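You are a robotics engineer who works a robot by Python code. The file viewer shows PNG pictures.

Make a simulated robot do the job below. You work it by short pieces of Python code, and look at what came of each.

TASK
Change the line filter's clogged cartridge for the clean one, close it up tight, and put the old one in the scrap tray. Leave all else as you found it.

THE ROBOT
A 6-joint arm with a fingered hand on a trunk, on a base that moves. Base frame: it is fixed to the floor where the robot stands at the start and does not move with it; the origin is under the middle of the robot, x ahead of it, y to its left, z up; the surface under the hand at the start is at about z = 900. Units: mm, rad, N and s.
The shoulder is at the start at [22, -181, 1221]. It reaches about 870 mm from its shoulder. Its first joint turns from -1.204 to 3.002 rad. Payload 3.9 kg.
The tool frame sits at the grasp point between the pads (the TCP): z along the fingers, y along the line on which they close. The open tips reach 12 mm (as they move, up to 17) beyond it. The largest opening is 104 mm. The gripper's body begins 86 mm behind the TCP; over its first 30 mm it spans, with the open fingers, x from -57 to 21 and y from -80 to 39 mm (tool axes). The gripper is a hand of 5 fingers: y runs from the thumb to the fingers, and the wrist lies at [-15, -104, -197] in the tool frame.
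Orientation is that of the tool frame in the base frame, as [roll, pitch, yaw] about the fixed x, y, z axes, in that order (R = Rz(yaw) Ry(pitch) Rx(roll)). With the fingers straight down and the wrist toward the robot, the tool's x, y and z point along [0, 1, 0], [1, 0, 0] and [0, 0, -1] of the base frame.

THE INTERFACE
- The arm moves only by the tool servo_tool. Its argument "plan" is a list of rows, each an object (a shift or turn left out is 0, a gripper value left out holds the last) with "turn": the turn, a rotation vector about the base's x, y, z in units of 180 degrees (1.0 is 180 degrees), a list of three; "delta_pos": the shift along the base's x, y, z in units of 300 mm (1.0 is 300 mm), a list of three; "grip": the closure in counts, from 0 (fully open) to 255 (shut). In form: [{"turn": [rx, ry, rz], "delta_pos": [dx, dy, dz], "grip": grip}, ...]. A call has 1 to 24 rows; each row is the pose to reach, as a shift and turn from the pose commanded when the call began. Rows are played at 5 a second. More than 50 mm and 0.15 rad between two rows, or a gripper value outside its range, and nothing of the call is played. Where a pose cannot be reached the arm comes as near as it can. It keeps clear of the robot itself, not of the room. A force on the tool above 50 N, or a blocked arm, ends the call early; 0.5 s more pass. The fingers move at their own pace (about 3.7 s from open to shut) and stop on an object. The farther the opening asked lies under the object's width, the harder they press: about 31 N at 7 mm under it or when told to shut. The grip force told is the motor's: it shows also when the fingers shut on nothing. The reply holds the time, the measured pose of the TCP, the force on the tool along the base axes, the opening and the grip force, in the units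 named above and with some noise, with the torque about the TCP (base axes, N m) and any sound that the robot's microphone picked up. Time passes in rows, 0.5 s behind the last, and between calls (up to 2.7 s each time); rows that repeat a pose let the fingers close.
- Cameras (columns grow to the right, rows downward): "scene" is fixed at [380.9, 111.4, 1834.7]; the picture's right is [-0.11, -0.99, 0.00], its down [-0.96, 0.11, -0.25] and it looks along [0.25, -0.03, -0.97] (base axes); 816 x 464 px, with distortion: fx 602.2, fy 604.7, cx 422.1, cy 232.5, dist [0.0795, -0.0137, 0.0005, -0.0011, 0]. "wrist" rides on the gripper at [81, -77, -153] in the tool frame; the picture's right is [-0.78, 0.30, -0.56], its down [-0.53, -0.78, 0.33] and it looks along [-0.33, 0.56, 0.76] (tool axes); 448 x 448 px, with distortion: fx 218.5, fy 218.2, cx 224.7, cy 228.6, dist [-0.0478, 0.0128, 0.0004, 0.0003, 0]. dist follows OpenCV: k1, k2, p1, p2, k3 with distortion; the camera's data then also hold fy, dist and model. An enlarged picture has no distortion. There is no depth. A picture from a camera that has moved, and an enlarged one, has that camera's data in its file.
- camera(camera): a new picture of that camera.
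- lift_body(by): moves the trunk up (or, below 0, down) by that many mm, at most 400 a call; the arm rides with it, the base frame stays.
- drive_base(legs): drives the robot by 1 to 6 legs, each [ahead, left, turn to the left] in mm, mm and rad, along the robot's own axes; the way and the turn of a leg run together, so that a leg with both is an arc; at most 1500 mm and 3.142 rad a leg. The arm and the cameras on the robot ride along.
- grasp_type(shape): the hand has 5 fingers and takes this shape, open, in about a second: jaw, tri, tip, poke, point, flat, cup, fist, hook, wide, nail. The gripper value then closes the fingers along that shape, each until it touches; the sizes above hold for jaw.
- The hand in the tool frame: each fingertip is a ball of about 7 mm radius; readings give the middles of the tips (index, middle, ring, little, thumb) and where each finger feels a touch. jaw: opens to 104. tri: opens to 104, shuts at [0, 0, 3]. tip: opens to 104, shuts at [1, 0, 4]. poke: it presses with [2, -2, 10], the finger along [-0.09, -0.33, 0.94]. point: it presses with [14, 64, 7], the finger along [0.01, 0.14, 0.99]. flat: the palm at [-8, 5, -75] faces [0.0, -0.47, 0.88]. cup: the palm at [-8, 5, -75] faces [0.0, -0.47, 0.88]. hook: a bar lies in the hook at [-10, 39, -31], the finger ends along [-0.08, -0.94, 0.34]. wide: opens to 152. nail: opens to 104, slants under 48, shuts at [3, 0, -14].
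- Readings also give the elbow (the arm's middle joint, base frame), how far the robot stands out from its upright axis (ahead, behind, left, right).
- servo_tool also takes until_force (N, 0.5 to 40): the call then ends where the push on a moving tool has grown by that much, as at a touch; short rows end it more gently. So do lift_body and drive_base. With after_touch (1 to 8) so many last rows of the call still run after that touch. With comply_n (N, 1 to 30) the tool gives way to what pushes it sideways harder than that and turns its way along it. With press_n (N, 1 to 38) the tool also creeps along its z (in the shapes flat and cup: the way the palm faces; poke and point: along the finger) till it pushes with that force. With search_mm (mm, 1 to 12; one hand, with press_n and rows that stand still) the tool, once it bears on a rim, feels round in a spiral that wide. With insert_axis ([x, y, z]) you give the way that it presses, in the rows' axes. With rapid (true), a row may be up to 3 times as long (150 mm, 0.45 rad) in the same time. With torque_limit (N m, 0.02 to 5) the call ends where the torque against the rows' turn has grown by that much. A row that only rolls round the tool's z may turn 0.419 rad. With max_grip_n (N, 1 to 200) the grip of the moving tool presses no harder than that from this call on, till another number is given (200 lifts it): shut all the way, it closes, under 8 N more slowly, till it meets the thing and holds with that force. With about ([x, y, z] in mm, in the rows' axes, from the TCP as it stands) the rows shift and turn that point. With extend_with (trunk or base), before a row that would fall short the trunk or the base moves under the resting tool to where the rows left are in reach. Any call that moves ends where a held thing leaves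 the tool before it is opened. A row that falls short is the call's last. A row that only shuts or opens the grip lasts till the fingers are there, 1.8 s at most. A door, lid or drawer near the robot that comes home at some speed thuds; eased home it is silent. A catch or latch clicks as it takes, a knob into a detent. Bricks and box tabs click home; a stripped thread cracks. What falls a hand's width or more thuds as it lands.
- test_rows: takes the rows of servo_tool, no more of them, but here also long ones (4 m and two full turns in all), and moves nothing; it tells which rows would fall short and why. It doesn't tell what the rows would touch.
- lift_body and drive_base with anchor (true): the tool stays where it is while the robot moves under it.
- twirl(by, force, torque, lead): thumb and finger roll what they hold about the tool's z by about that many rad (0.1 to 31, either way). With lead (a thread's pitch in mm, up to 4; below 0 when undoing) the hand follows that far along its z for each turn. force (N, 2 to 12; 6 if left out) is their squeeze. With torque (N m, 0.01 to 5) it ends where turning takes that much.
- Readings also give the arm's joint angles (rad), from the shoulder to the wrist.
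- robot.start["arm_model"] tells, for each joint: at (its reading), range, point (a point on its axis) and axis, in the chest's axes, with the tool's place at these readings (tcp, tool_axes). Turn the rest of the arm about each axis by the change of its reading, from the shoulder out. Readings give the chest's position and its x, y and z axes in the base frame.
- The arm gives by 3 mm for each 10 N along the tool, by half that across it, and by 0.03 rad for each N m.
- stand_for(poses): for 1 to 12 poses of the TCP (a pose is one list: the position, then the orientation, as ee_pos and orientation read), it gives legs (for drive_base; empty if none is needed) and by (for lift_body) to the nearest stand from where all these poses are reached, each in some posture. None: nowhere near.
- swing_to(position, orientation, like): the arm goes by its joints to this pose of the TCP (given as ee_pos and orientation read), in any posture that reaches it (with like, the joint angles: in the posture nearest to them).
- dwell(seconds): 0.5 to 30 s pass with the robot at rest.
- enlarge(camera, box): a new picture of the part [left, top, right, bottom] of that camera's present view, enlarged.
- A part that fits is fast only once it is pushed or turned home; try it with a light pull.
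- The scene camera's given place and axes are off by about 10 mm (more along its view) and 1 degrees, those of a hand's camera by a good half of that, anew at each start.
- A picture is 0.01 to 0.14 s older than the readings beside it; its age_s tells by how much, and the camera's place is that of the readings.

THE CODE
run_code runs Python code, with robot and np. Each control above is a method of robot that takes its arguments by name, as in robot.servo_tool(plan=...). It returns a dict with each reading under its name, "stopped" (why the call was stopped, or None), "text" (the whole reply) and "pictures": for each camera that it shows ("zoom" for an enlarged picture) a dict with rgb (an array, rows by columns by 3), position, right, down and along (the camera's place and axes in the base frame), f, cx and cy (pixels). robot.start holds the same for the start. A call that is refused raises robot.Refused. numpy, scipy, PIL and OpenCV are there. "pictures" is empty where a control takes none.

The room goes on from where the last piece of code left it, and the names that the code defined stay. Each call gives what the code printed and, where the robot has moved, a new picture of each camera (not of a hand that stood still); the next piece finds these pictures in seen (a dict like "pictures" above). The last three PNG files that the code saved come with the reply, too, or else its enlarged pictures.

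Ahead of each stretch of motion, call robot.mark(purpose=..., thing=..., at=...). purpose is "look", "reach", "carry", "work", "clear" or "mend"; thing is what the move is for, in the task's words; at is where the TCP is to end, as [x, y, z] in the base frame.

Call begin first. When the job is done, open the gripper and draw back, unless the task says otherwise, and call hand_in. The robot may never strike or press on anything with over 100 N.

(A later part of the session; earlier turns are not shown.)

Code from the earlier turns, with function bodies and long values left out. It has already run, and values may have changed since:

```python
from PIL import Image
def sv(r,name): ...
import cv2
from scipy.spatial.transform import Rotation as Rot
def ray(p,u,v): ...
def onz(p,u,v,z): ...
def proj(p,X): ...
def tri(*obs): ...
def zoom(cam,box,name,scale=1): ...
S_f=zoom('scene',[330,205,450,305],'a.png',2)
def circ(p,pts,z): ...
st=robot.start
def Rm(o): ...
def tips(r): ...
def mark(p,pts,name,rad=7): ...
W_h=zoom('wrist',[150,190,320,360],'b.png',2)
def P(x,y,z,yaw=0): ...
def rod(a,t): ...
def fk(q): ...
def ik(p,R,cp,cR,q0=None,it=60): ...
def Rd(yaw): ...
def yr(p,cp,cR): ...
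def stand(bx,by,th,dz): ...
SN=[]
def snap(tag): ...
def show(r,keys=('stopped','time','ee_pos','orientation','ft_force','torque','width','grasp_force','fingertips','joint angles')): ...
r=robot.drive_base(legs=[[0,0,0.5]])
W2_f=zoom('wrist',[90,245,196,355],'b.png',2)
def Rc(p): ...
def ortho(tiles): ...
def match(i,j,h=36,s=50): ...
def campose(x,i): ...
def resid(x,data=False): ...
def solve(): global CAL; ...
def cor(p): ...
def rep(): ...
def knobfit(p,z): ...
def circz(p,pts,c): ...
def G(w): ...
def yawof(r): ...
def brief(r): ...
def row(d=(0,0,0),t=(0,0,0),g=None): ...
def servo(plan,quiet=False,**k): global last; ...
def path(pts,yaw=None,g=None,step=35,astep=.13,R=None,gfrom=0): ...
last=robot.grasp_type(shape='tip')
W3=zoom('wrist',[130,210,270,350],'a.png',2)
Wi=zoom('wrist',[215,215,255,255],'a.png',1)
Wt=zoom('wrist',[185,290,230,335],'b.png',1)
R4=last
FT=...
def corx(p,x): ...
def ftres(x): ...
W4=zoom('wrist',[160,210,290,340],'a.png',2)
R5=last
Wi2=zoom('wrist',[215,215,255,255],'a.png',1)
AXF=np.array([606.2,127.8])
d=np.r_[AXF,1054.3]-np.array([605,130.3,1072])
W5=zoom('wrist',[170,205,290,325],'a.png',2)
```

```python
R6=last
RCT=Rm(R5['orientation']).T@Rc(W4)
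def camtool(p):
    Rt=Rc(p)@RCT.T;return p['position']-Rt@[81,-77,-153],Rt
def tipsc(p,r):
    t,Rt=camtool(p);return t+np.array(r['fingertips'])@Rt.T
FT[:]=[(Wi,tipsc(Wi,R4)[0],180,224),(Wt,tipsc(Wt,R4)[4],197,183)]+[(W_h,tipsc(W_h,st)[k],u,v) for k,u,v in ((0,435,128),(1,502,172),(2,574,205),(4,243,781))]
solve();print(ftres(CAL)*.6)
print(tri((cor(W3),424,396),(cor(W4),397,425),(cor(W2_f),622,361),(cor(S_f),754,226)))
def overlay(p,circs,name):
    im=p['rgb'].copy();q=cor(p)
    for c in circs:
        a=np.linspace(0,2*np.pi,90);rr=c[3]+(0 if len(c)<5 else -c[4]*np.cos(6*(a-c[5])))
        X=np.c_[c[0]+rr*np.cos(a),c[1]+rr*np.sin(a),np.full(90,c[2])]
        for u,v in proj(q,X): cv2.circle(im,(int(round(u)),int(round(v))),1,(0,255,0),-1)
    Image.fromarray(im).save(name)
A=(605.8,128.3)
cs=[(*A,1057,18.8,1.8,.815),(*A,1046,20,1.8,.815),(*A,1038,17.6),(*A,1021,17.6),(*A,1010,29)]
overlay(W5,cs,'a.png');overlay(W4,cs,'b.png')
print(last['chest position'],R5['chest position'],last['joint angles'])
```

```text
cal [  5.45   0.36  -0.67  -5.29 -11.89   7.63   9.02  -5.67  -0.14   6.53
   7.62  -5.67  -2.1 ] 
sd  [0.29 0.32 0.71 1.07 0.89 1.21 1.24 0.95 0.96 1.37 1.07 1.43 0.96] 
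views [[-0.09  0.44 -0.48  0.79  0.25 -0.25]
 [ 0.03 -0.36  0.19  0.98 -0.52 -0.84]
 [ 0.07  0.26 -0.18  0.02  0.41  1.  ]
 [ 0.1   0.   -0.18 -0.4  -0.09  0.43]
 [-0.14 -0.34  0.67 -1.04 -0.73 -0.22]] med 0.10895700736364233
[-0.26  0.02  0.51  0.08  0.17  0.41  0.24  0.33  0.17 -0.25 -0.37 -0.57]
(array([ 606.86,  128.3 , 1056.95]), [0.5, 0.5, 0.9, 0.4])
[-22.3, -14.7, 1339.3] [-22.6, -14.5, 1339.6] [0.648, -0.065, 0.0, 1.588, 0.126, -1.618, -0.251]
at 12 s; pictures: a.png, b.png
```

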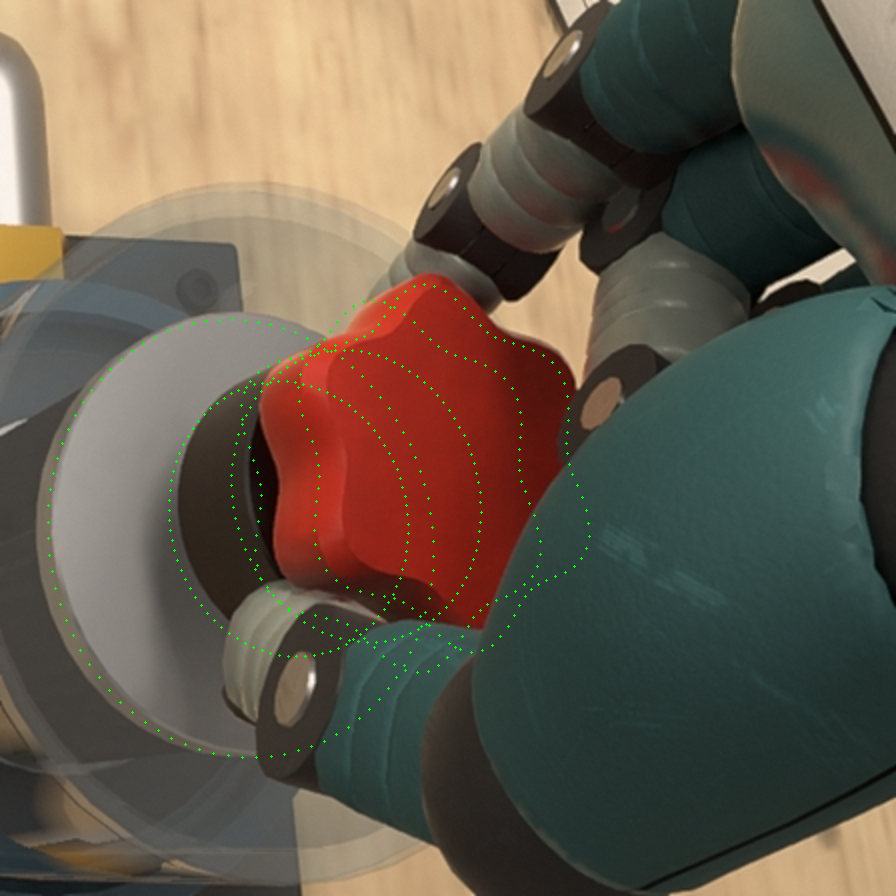

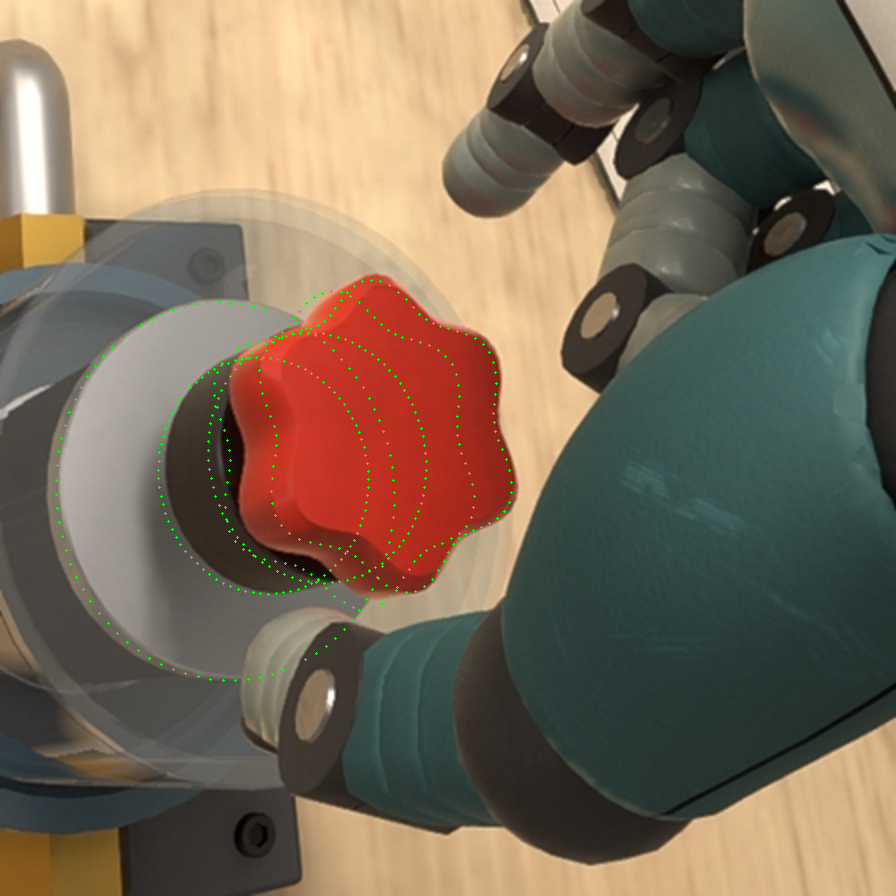

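```python
robot.mark(purpose='mend',thing="line filter's knob",at=[605.6,128.7,1056.5])
d=np.array([1.1,-1.1,9.2])
servo([row(g=G(45)),row(d*.6),row(d),row(d,g=G(24)),row(d)])
W6=zoom('wrist',[170,205,290,325],'a.png',2);print(camtool(W6)[0])
```

```text
time: 15.6
ee_pos: [607.5, 128.3, 1063.9]
orientation: [3.141, 0.004, 2.386]
ft_force: [-1.2, -2.4, 2.9]
mean force: [-0.89, -1.08, 1.59]
torque: [0.02, 0.01, 0.05]
width: 32.6
grasp_force: 31.3
fingertips: [[0.6, 22.0, 3.5], [-9.1, -4.2, -54.8], [-25.0, -7.1, -62.5], [-35.1, -7.6, -67.3], [-0.7, -24.9, 2.9]]
touch: [[1.0, 18.8, 3.4], -, -, -, [0.5, -20.7, 4.0]] | yaw 0.815
[ 607.56  128.38 1063.35]
at 16 s; pictures: scene, wrist, a.png
```

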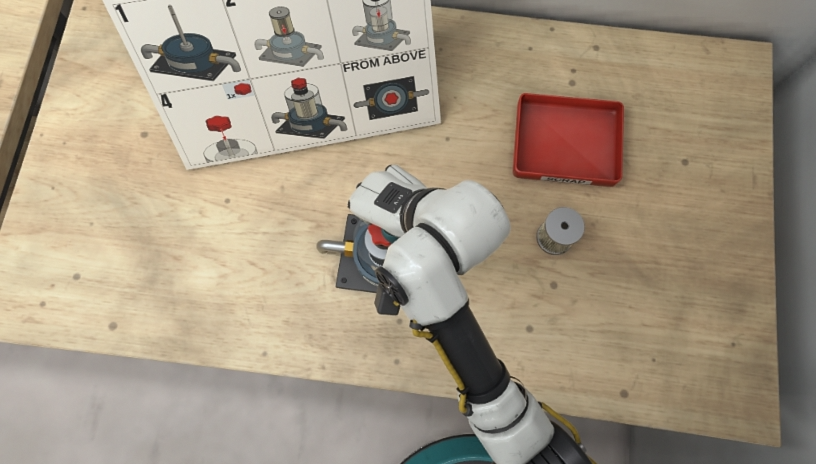

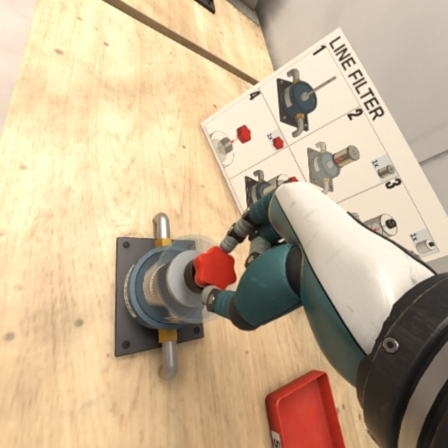

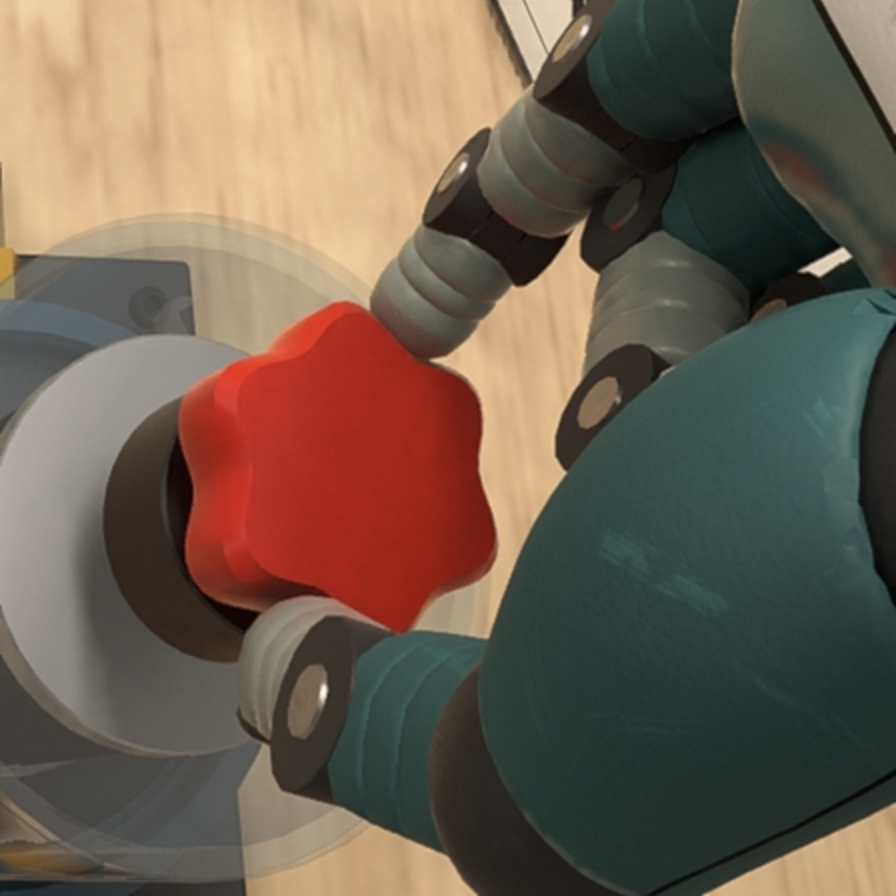

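```python
robot.mark(purpose='mend',thing="line filter's knob",at=[606.6,127.8,1057.7])
d=np.array([-.7,-.3,-5.8])
servo([row(g=G(42)),row(d*.5),row(d),row(d),row(d,g=G(24)),row(d)])
W7=zoom('wrist',[170,205,290,325],'a.png',2);print(camtool(W7)[0])
```

```text
time: 18.4
ee_pos: [606.2, 127.9, 1055.9]
orientation: [-3.141, 0.004, 2.386]
ft_force: [-1.0, -0.9, -0.1]
mean force: [-0.09, 0.16, 0.02]
torque: [0.04, -0.02, 0.03]
width: 29.3
grasp_force: 27.6
fingertips: [[-0.7, 23.1, 4.3], [-9.1, -4.2, -54.8], [-25.0, -7.1, -62.5], [-35.6, -7.1, -67.2], [-0.1, -25.0, 2.6]]
touch: [[-0.1, 19.8, 4.8], -, -, -, [1.0, -21.4, 2.3]] | yaw 0.815
[ 606.36  128.64 1055.57]
at 18 s; pictures: scene, wrist, a.png
```

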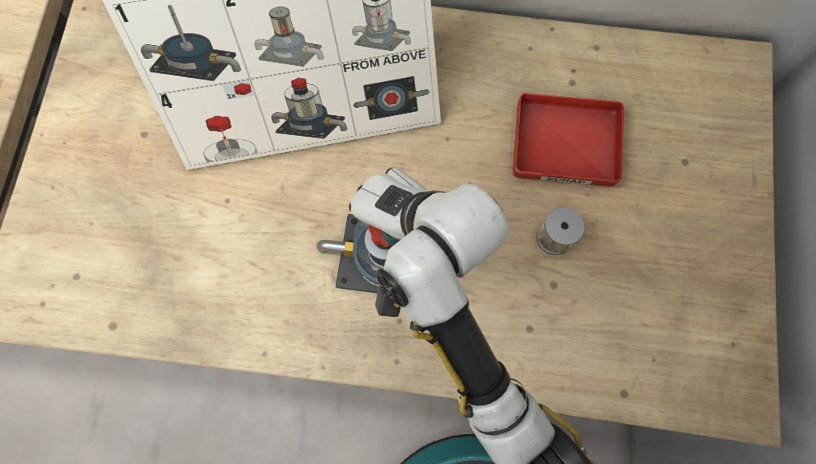

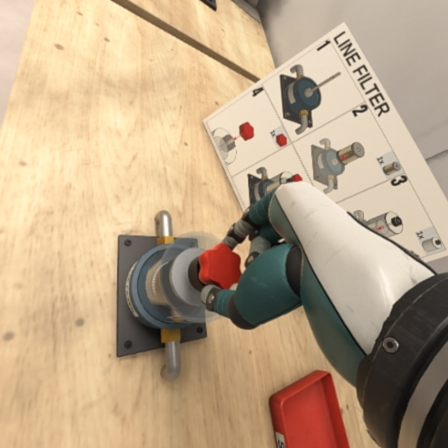

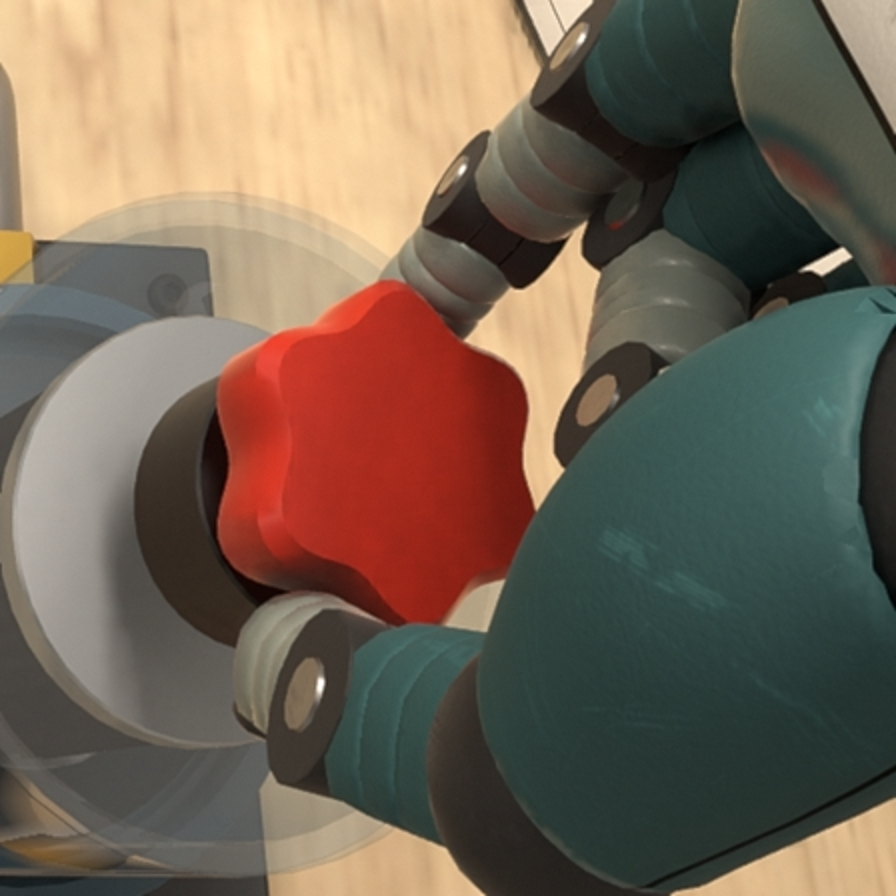

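```python
R7=last
robot.mark(purpose='work',thing="line filter's knob",at=[606.4,128,1056.5])
servo([row(t=[0,0,a],g=G(20)) for a in (.05,.1,.17,.24,.3)],torque_limit=1.5)
W8=zoom('wrist',[170,205,290,325],'a.png',2);print(camtool(W8)[0])
A=(606.2,128.2)
overlay(W8,[(*A,1059,17.8,1.7,.815)],'a.png');overlay(W7,[(*A,1059,17.8,1.7,.815)],'b.png')
```

```text
time: 19.7
ee_pos: [607.1, 126.8, 1054.8]
orientation: [-3.14, 0.0, 2.684]
ft_force: [-1.0, -0.7, -0.4]
torque: [-0.01, -0.04, -0.04]
width: 28.7
grasp_force: 31.0
fingertips: [[-0.8, 23.1, 4.2], [-9.0, -2.9, -58.2], [-25.1, -3.4, -65.4], [-36.5, -4.6, -70.3], [2.1, -24.4, 3.3]]
touch: [[-0.4, 19.9, 4.5], -, -, -, [3.0, -20.1, 3.4]] | yaw 1.113
[ 606.27  126.08 1054.89]
at 20 s; pictures: scene, wrist, a.png, b.png
```

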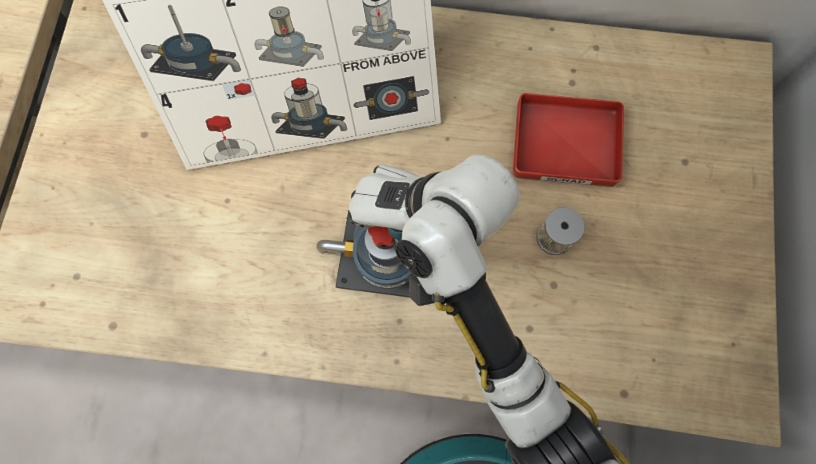

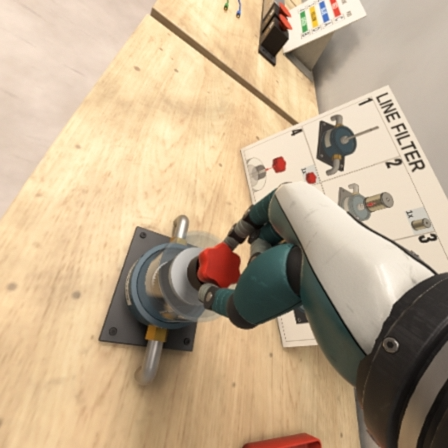

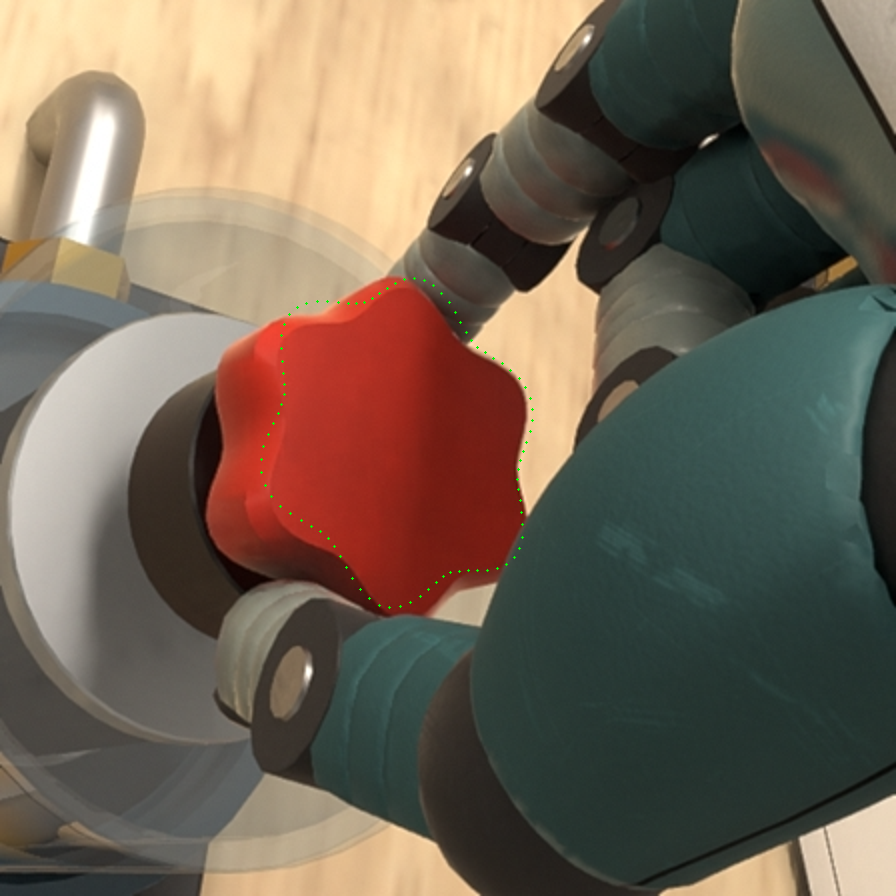

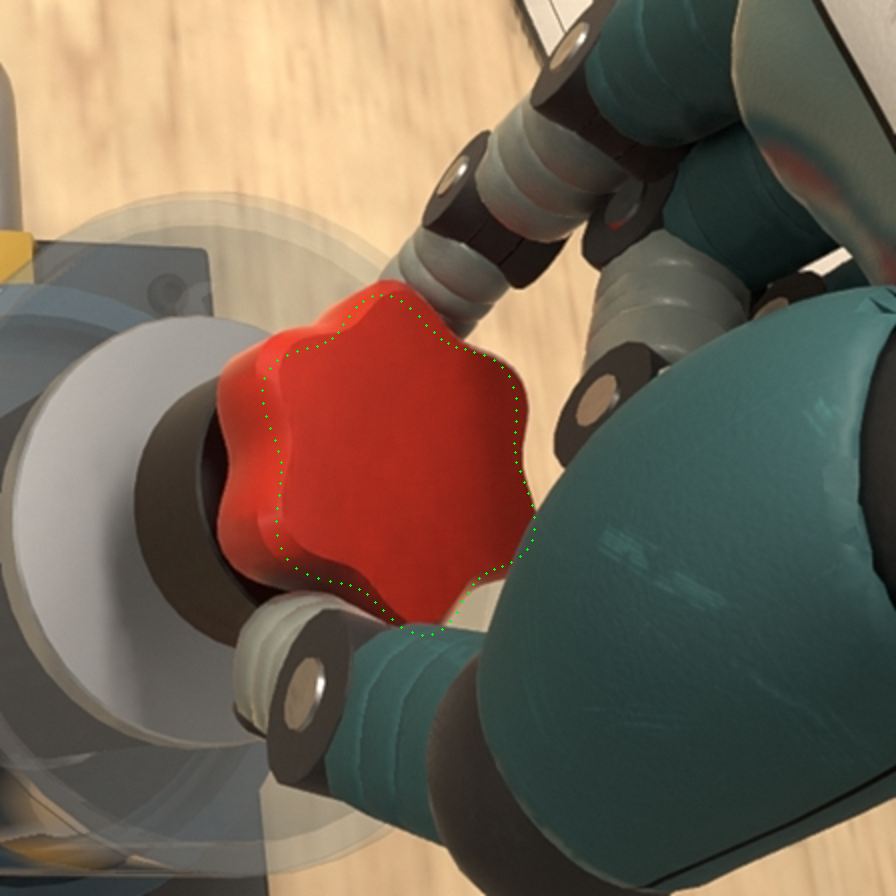

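```python
last=robot.twirl(by=-6.28,lead=-1.5,force=8);brief(last)
W9=zoom('wrist',[170,205,290,325],'a.png',2);print(camtool(W9)[0])
overlay(W9,[(*A,1060,17.8,1.7,.815),(*A,1041,17.3),(*A,1010,29)],'a.png')
```

```text
time: 79.5
ee_pos: [607.4, 127.2, 1058.2]
orientation: [3.131, 0.004, 2.677]
ft_force: [0.5, 0.2, 0.7]
mean force: [-0.4, 0.49, -0.16]
torque: [0.02, -0.04, -0.01]
width: 43.0
grasp_force: 0.1
fingertips: [[0.3, 30.0, 3.5], [-9.0, -3.7, -48.1], [-25.5, -7.2, -58.0], [-36.7, -7.7, -64.3], [0.3, -29.5, 3.6]]
fingers rolled: -6.283
strokes: 7 | yaw 1.106
[ 606.77  127.18 1058.65]
at 79 s; pictures: scene, wrist, a.png
```

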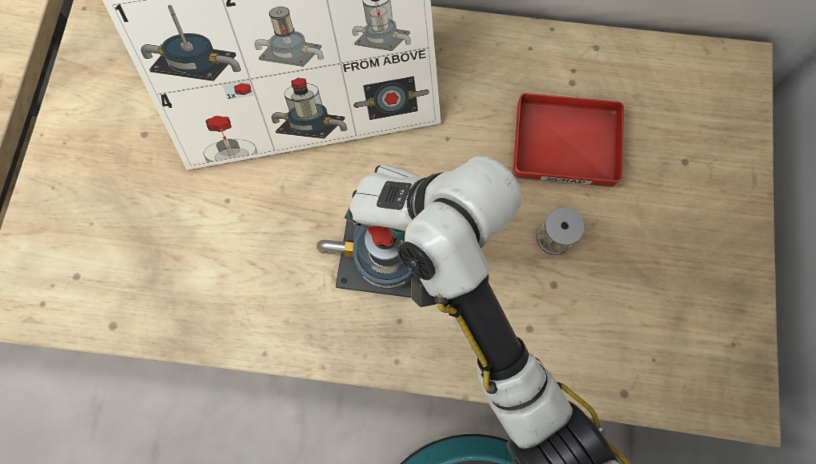

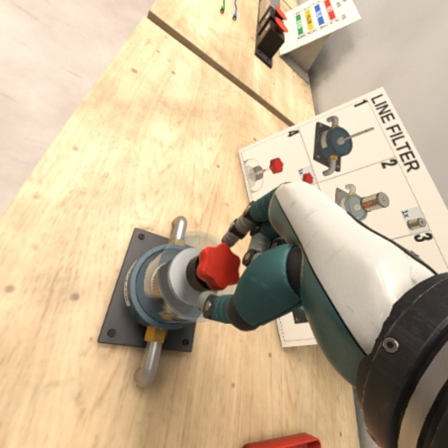

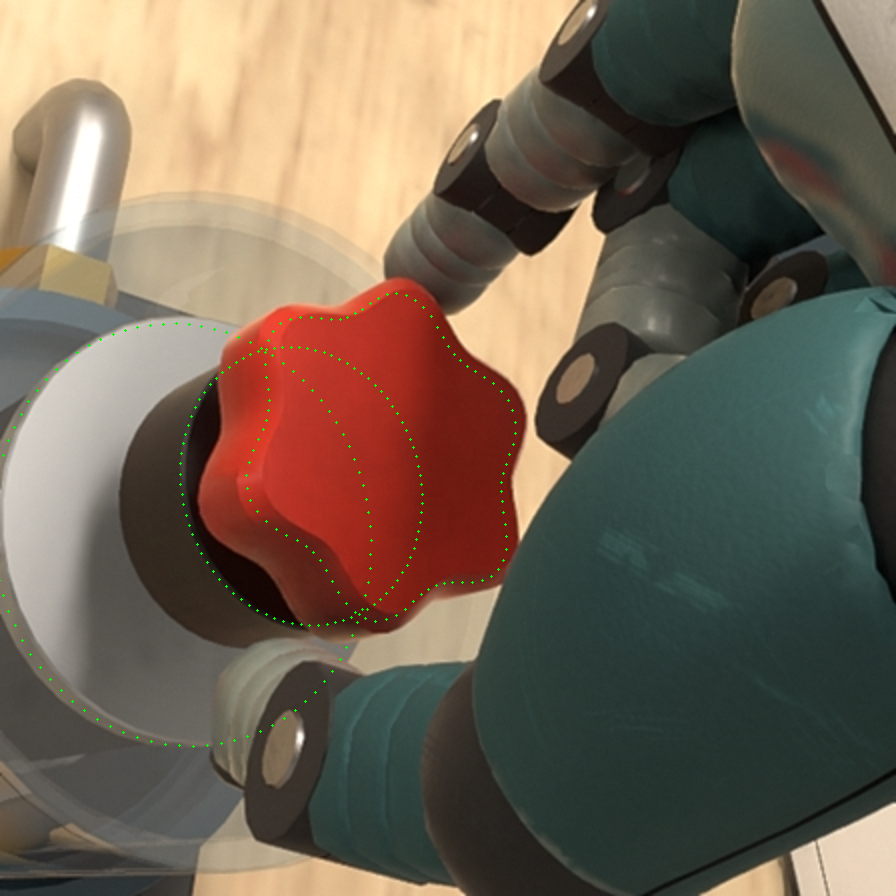

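```python
from scipy.ndimage import map_coordinates
from scipy.optimize import minimize
def edgefit(p,fn,x0,sigs=(4,2,1.2),chan=None):
    q=cor(p);im=p['rgb'].astype(np.float32);x=np.array(x0,float)
    im=np.log(im+20) if chan is None else chan(im)[...,None]
    for s in sigs:
        g=cv2.GaussianBlur(im,(0,0),s).reshape(im.shape);gy,gx=np.gradient(g,axis=(0,1))
        def cost(x):
            tot=0
            for X in fn(x):
                uv=proj(q,X);t=np.gradient(uv,axis=0);t/=np.linalg.norm(t,axis=1)[:,None]
                e=sum((map_coordinates(gx[...,c],uv.T[::-1],order=1)*t[:,1]-map_coordinates(gy[...,c],uv.T[::-1],order=1)*t[:,0])**2 for c in range(g.shape[2]))
                tot-=np.sum(e**.25)
            return tot
        x=minimize(cost,x,method='Nelder-Mead',options={'initial_simplex':np.vstack([x,x+np.eye(len(x))*s*.3]),'xatol':.02,'fatol':1e-3}).x
    return x
def arc(cx,cy,z,r,a0=0,a1=2*np.pi,n=80,amp=0,ph=0):
    a=np.linspace(a0,a1,n);rr=r-amp*np.cos(6*(a-ph));return np.c_[cx+rr*np.cos(a),cy+rr*np.sin(a),np.full(n,z)]
def draw(p,Xs,name):
    im=p['rgb'].copy()
    for X in Xs:
        for u,v in proj(cor(p),X): cv2.circle(im,(int(round(u)),int(round(v))),1,(0,255,0),-1)
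    Image.fromarray(im).save(name)
def knobz(p,ph,z0=1060,name=None):
    b=np.arctan2(*(p['position'][:2]-AXF)[::-1])
    f1=lambda x:[arc(x[0],x[1],1022,17.3,b-1.2,b+1.2)]
    c=edgefit(p,f1,AXF)
    f2=lambda x:[arc(c[0]-np.sin(b)*x[2],c[1]+np.cos(b)*x[2],x[0],18.3,b+1.9,b+4.3,100,1.7,ph+x[1]/20)]
    k=edgefit(p,f2,[z0,0,0],chan=lambda im:np.clip((im[...,0]+5)/(im[...,1]+5),1,2.2))
    if name: draw(p,f1(c)+f2(k),name)
    return c,k[0],ph+k[1]/20,k[2]
print(knobz(W4,.815));print(knobz(W6,.815));print(knobz(W7,.815,name='a.png'));print(knobz(W8,1.0));print(knobz(W9,.815,name='b.png'))
```

```text
(array([606.07, 128.51]), np.float64(1058.4617567363553), np.float64(0.8083543486670659), np.float64(0.1348710950768526))
(array([606.95, 127.85]), np.float64(1059.199501553957), np.float64(0.7566834488165446), np.float64(-0.44778447451597536))
(array([606.71, 128.46]), np.float64(1059.1539974434568), np.float64(0.6912723132660895), np.float64(-0.5283276945630853))
(array([605.47, 126.47]), np.float64(1058.9015901653338), np.float64(0.9077226576817347), np.float64(-0.5219194023239861))
(array([606.74, 128.29]), np.float64(1060.9560109124643), np.float64(0.8176616871476154), np.float64(-0.2877878646721719))
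at 79 s; pictures: a.png, b.png
```

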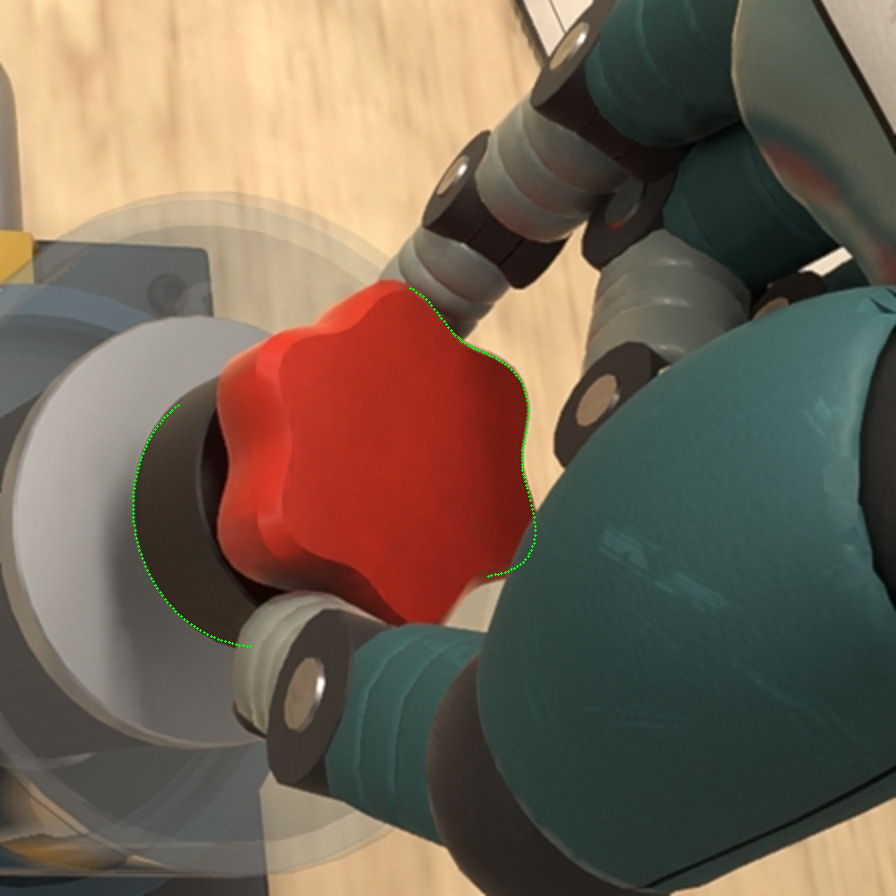

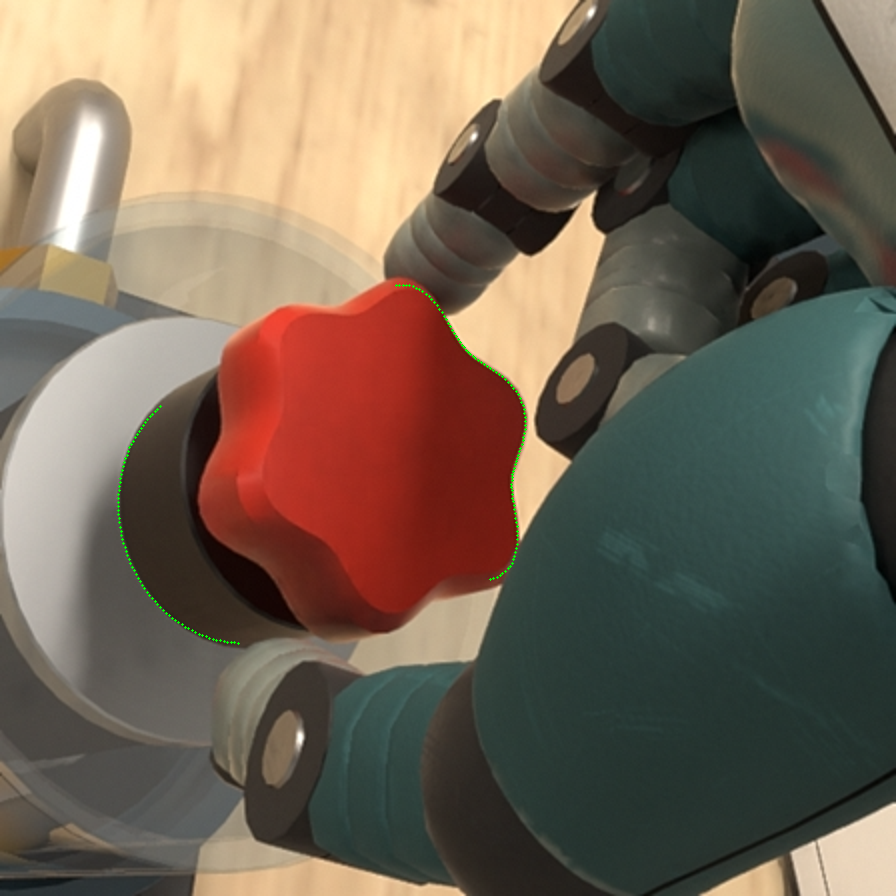

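```python
robot.mark(purpose='work',thing="line filter's knob",at=[606.4,128,1064])
last=robot.twirl(by=-19,lead=-2,force=8);brief(last)
W10=zoom('wrist',[170,205,290,325],'a.png',2);print(camtool(W10)[0])
```

```text
time: 140.6
ee_pos: [604.8, 126.9, 1059.8]
orientation: [3.124, 0.008, -2.746]
ft_force: [-0.1, 0.2, -0.2]
mean force: [0.11, 0.1, -0.43]
torque: [0.02, 0.02, 0.01]
width: 44.0
grasp_force: 0.0
fingertips: [[0.3, 30.0, 3.5], [-9.0, -3.7, -48.1], [-24.2, -6.3, -58.4], [-35.9, -8.6, -61.4], [0.1, -30.7, 3.3]]
fingers rolled: -7.156
strokes: 7 | yaw 1.967
[ 604.82  128.03 1059.86]
at 141 s; pictures: scene, wrist, a.png
```

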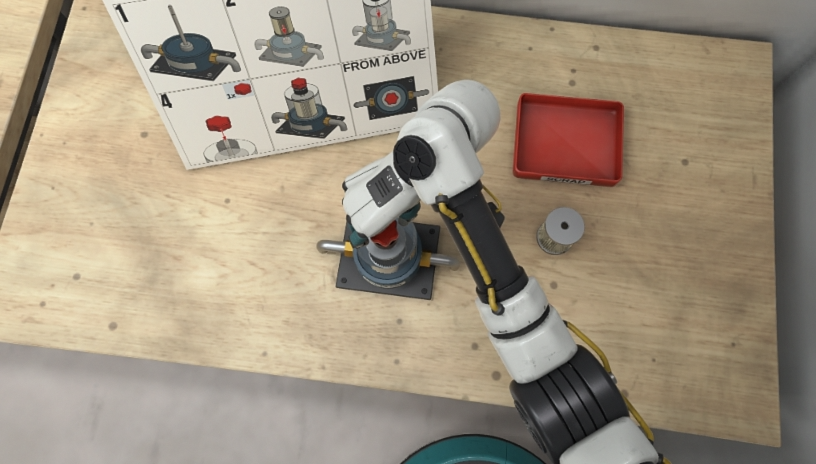

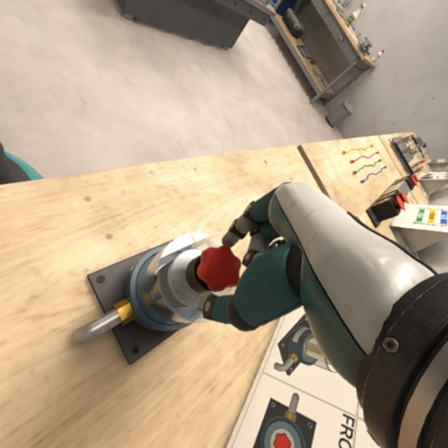

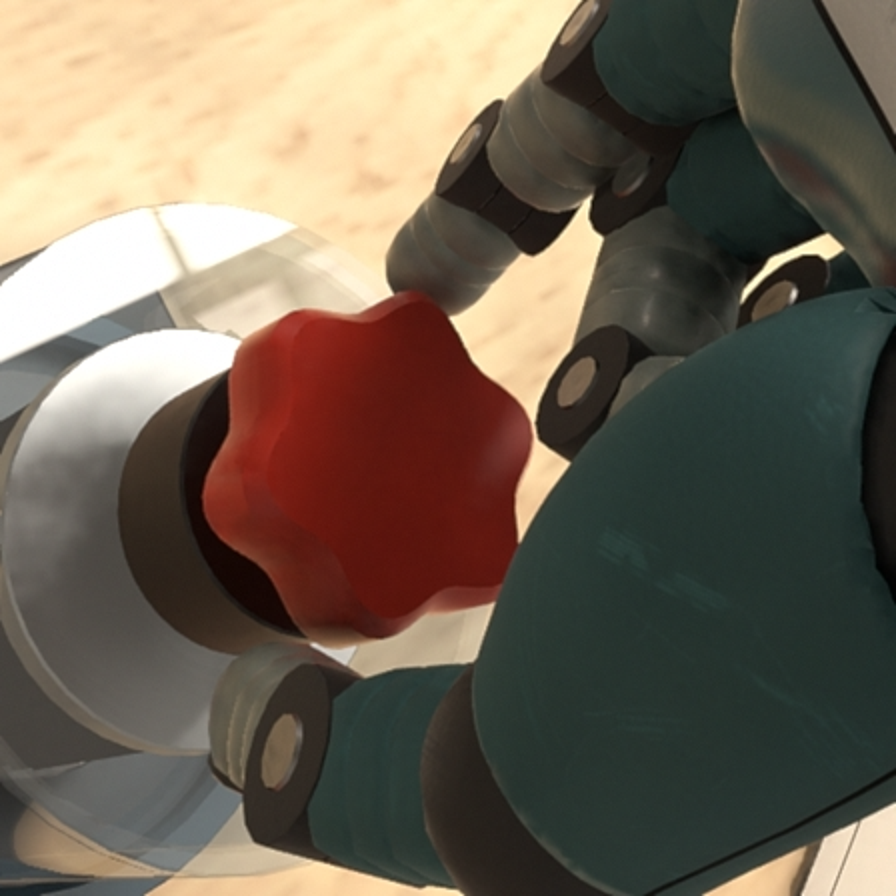

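```python
kz=knobz(W10,1.62,1063);print(kz)
AXF=np.array([606.4,128.0])
def stroke(y0,y1,z,dz,gopen=52,gshut=27,**k):
    pl=path([[*AXF,z]],y0,G(gopen),astep=.145)
    pl=[row(g=G(gopen))]+pl+[pl[-1],dict(pl[-1],grip=G(gshut))]
    servo(pl)
    n=int(np.ceil(abs(y1-y0)/.148))
    return servo([row([0,0,dz*i/n],[0,0,(y1-y0)*i/n]) for i in range(1,n+1)],**k)
robot.mark(purpose='work',thing="line filter's knob",at=[606.4,128,1063])
stroke(.1,2.1,1061,2.5)
W11=zoom('wrist',[170,205,290,325],'a.png',2);print(camtool(W11)[0])
print(knobz(W11,kz[2]+2.0,1064,'a.png'))
```

```text
(array([604.67, 128.73]), np.float64(1061.8812304632575), np.float64(1.604847180953668), np.float64(0.04750008010430313))
time: 146.2
ee_pos: [606.5, 129.7, 1061.7]
orientation: [-3.138, -0.004, 1.672]
ft_force: [-2.3, 1.6, 0.1]
mean force: [-0.93, 0.56, -0.12]
torque: [-0.03, 0.0, -0.03]
width: 29.9
grasp_force: 20.5
fingertips: [[0.2, 22.2, 4.1], [-8.6, -4.3, -53.9], [-24.4, -7.1, -62.7], [-36.0, -7.2, -67.3], [1.1, -26.3, 2.6]]
touch: [[-0.4, 19.3, 3.8], -, -, -, [-1.3, -20.9, 2.7]] | yaw 0.101
time: 149.6
ee_pos: [605.1, 127.6, 1062.0]
orientation: [-3.139, -0.009, -2.605]
ft_force: [-10.0, -1.9, -0.5]
torque: [0.0, 0.02, 0.05]
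width: 29.7
grasp_force: 19.4
fingertips: [[-0.1, 23.6, 4.6], [-9.6, -3.3, -59.4], [-25.3, -5.2, -66.0], [-36.6, -6.0, -72.0], [6.4, -24.9, 3.3]]
touch: [[-0.1, 19.2, 4.2], -, -, -, [4.1, -20.8, 3.1]] | yaw 2.107
[ 604.46  128.68 1061.59]
(array([604.21, 128.63]), np.float64(1062.6361602160516), np.float64(3.5458017288490304), np.float64(0.10899124105865285))
at 150 s; pictures: scene, wrist, a.png
```

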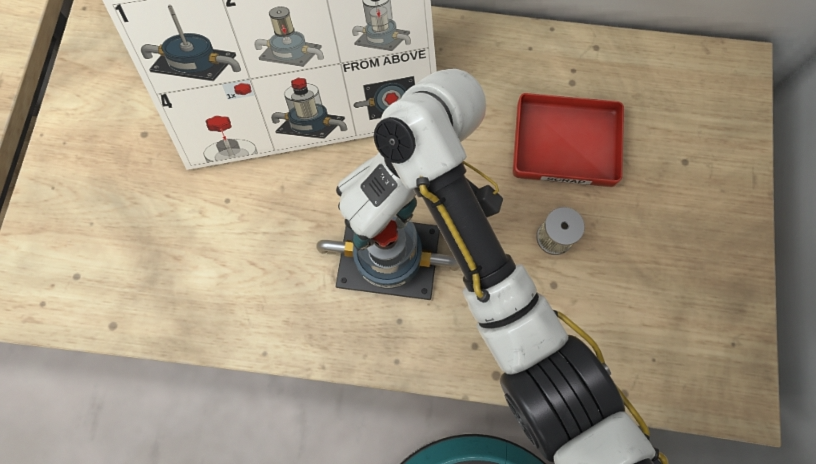

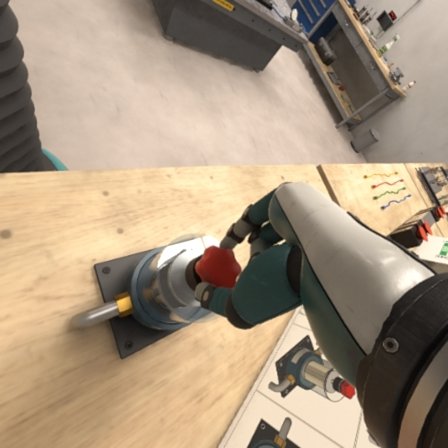

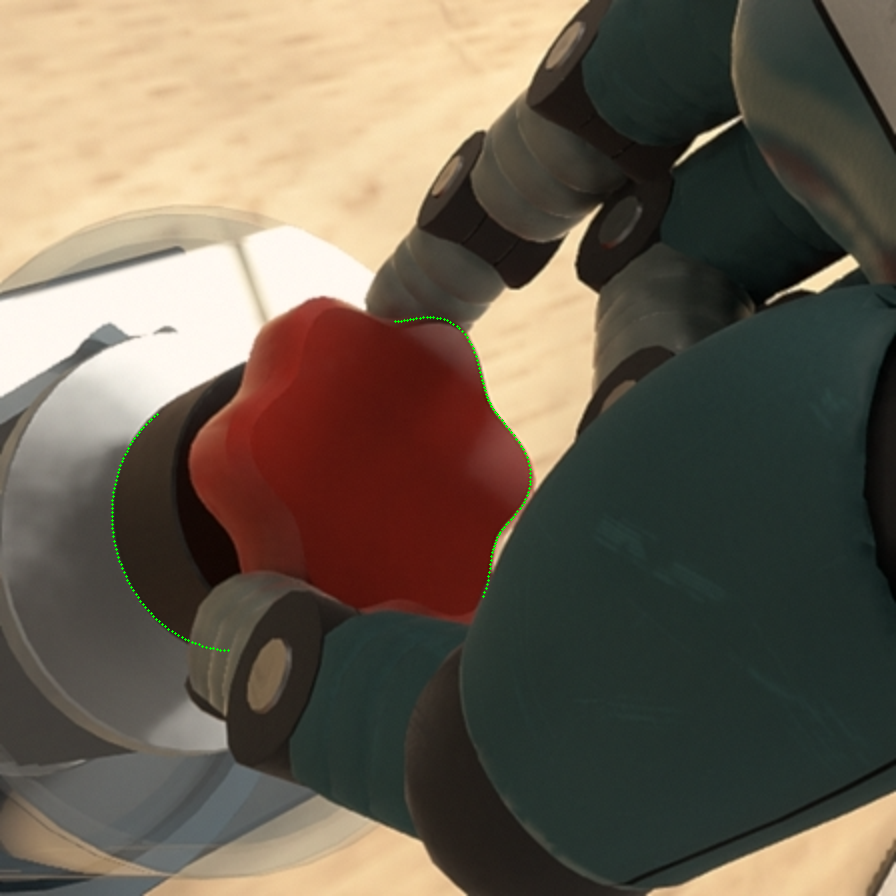

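```python
def ease(n): 
    t=np.arange(1,n+1)/n;return t-.3*np.sin(2*np.pi*t)/(2*np.pi)
def one(r): print(r['time'],r['ee_pos'],'yaw %.2f'%yawof(r),'F',r.get('mean force',r['ft_force']),'T',r['torque'],'w',r['width'],r['grasp_force'],r['fingertips'][0],r['fingertips'][4],r['stopped'],[l for l in r['text'].split('\n') if 'sound' in l or 'hear' in l or 'reach' in l])
def back(d,a,gs=27,go=52):
    d=np.array(d,float);n=int(np.ceil(abs(a)/.148))
    pl=[row(g=G(go))]+[row(d*i/n,[0,0,a*i/n]) for i in range(1,n+1)]
    one(servo(pl+[pl[-1],dict(pl[-1],grip=G(gs))],quiet=True))
def fwd(a,dz,pull=0,**k):
    n=int(np.ceil(abs(a)/.148))
    pl=[row([0,0,dz*i/n+pull*max(0,i-n+3)/3],[0,0,a*i/n]) for i in range(1,n+1)]
    one(servo(pl+([pl[-1]] if pull else []),quiet=True,**k))
ph=3.546
for i in range(2):
    back([-3.3,-.5,-3] if i==0 else [0,0,-3],-2.0)
    fwd(2.0,.5,3)
    Wk=zoom('wrist',[170,205,290,325],'a.png',2);kz=knobz(Wk,ph+2.0,1063.5,'k%d.png'%i);ph=kz[2];print(kz,camtool(Wk)[0])
    if last['mean force'][2]>-1.2: break
```

```text
155.7 [604.1, 127.4, 1061.5] yaw 0.10 F [1.02, -0.06, 0.05] T [0.01, -0.01, -0.03] w 31.0 24.9 [0.8, 25.4, 4.1] [-0.5, -21.9, 3.1] None []
159.0 [604.3, 127.1, 1063.0] yaw 2.11 F [3.3, -0.7, -3.4] T [-0.02, -0.03, -0.06] w 31.3 19.1 [0.1, 22.8, 4.0] [0.8, -25.5, 3.0] None []
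(array([604.84, 128.53]), np.float64(1062.3259010499712), np.float64(5.513542817866183), np.float64(-0.00515535521499857)) [ 603.88  128.04 1061.  ]
Traceback (most recent call last):
  File "code27", line 17, in <module>
    if last['mean force'][2]>-1.2: break
       ~~~~^^^^^^^^^^^^^^
KeyError: 'mean force'
at 159 s; pictures: scene, wrist, a.png, k0.png
```

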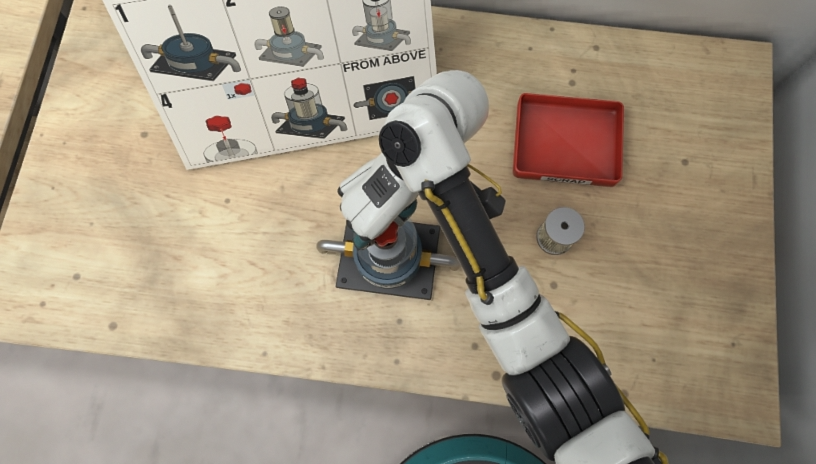

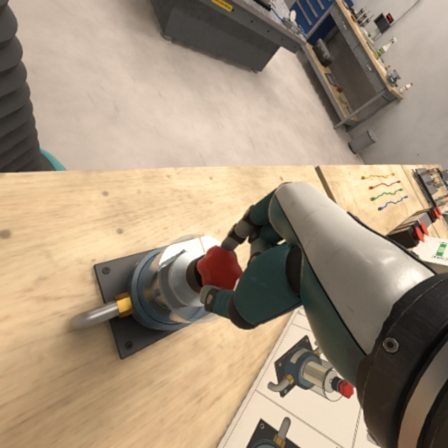

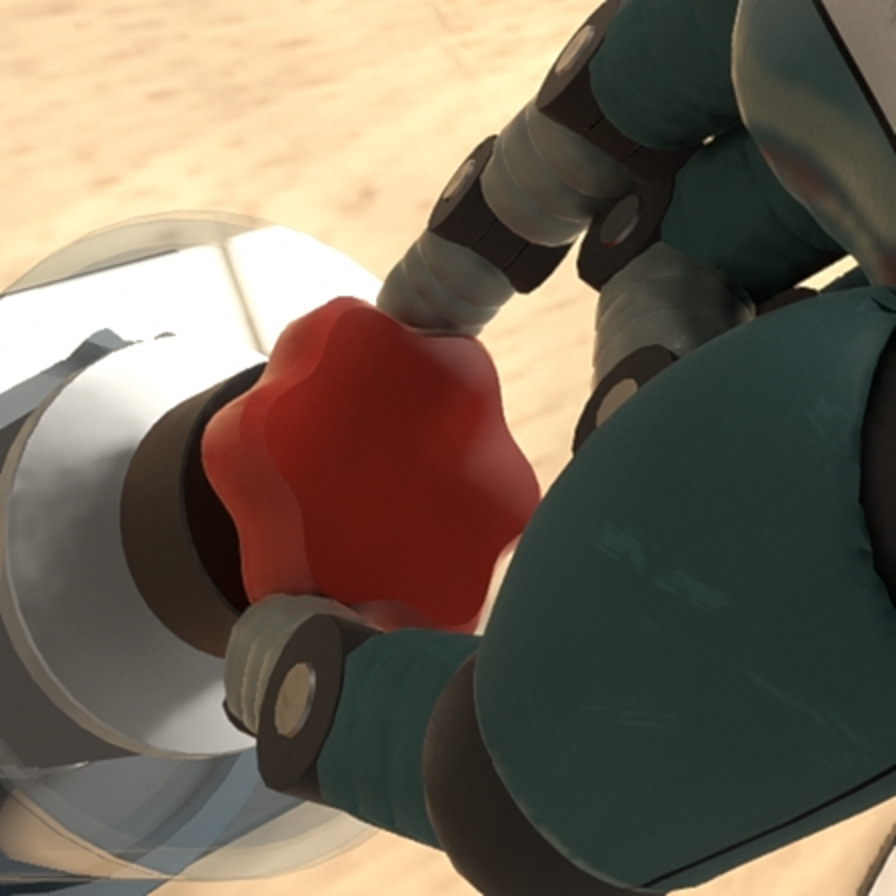

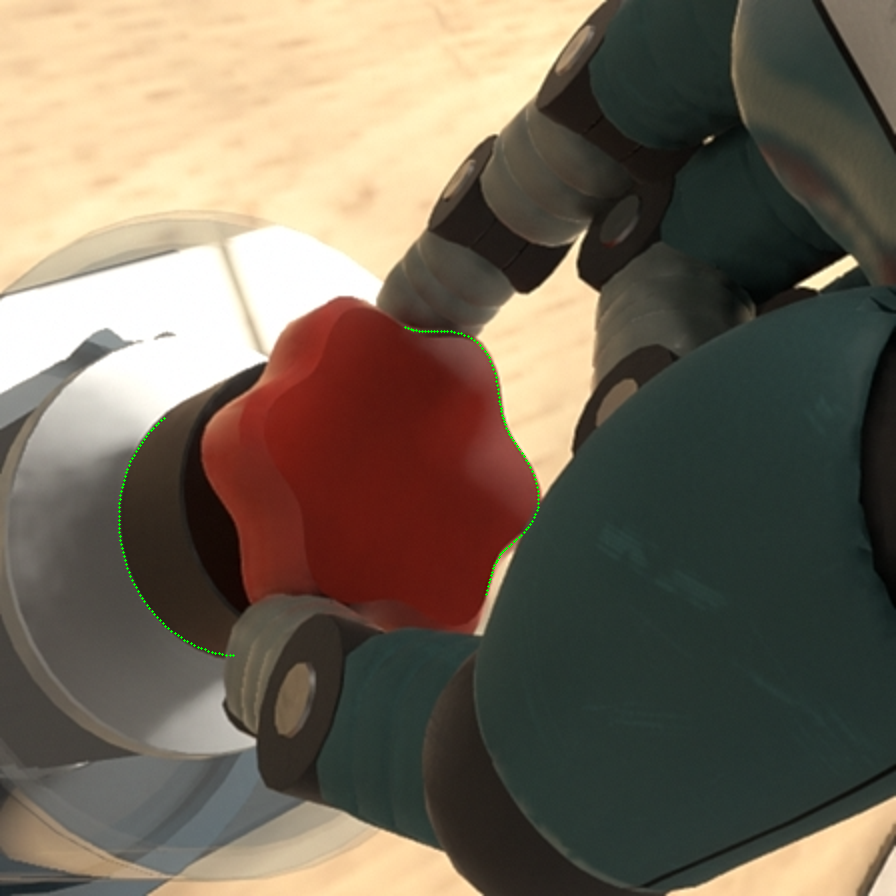

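```python
nstroke=2
zprev=1062.5
for i in range(6):
    back([.8,.4,-3.8] if i==0 else [0,0,-3.3],-2.0)
    fwd(2.0,.4,3.3);nstroke+=1
    Wk=zoom('wrist',[170,205,290,325],'a.png',2);kz=knobz(Wk,ph+1.96,zprev+.4,'a.png');ph=kz[2];print(kz,camtool(Wk)[0])
    if last['ft_force'][2]>-1.5 or kz[1]>zprev+1.8 or last['stopped']: break
    zprev=kz[1]
```

```text
165.4 [605.5, 128.2, 1060.8] yaw 0.10 F [-0.17, 0.08, 0.28] T [0.03, 0.03, 0.03] w 31.4 19.3 [-0.7, 23.8, 4.4] [0.9, -23.7, 2.4] None []
169.0 [605.1, 127.8, 1061.7] yaw 2.10 F [-1.7, -2.6, -4.2] T [-0.05, -0.01, 0.06] w 30.2 16.9 [-0.2, 23.1, 3.9] [0.6, -24.9, 2.7] None []
(array([605.17, 129.94]), np.float64(1063.82738279231), np.float64(7.5994281646313935), np.float64(0.16882919171379124)) [ 605.32  129.1  1062.69]
175.2 [606.2, 127.5, 1061.5] yaw 0.10 F [-0.32, -0.53, 0.32] T [0.0, -0.01, -0.04] w 31.7 26.8 [2.0, 23.8, 4.1] [0.1, -24.1, 3.1] None []
178.8 [605.1, 126.9, 1062.4] yaw 2.10 F [-1.1, -1.0, -4.5] T [0.01, -0.01, -0.04] w 30.5 16.2 [2.0, 23.8, 4.1] [0.7, -24.5, 3.1] None []
(array([603.93, 127.83]), np.float64(1063.3124526829931), np.float64(9.597214778200227), np.float64(0.015506515474818853)) [ 604.26  127.73 1061.44]
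185.1 [604.6, 128.5, 1061.3] yaw 0.10 F [-0.41, -0.35, 0.06] T [-0.01, 0.01, 0.01] w 31.5 27.5 [0.0, 24.4, 3.4] [-0.3, -24.1, 2.4] None []
188.6 [605.5, 127.0, 1061.7] yaw 2.10 F [-1.8, -1.3, -6.2] T [0.0, -0.01, 0.01] w 31.1 22.0 [-0.7, 23.3, 3.9] [0.8, -24.8, 3.3] None []
(array([605.55, 128.67]), np.float64(1063.979627894012), np.float64(11.629478424885194), np.float64(-0.04144232030536651)) [ 605.73  127.84 1062.01]
194.7 [604.7, 128.0, 1060.8] yaw 0.11 F [0.07, 0.2, 0.0] T [0.04, 0.0, 0.03] w 33.2 14.5 [1.7, 25.1, 4.0] [-0.6, -24.3, 3.1] None []
198.2 [604.3, 128.2, 1064.6] yaw 2.11 F [-7.0, -3.0, 0.4] T [-0.01, 0.01, -0.02] w 29.4 19.2 [-0.7, 21.9, 2.8] [12.2, -22.0, 1.9] None []
(array([604.58, 129.55]), np.float64(1065.7441803609704), np.float64(13.236079521424108), np.float64(-0.24718376943582643)) [ 603.26  129.34 1065.01]
at 198 s; pictures: scene, wrist, a.png
```

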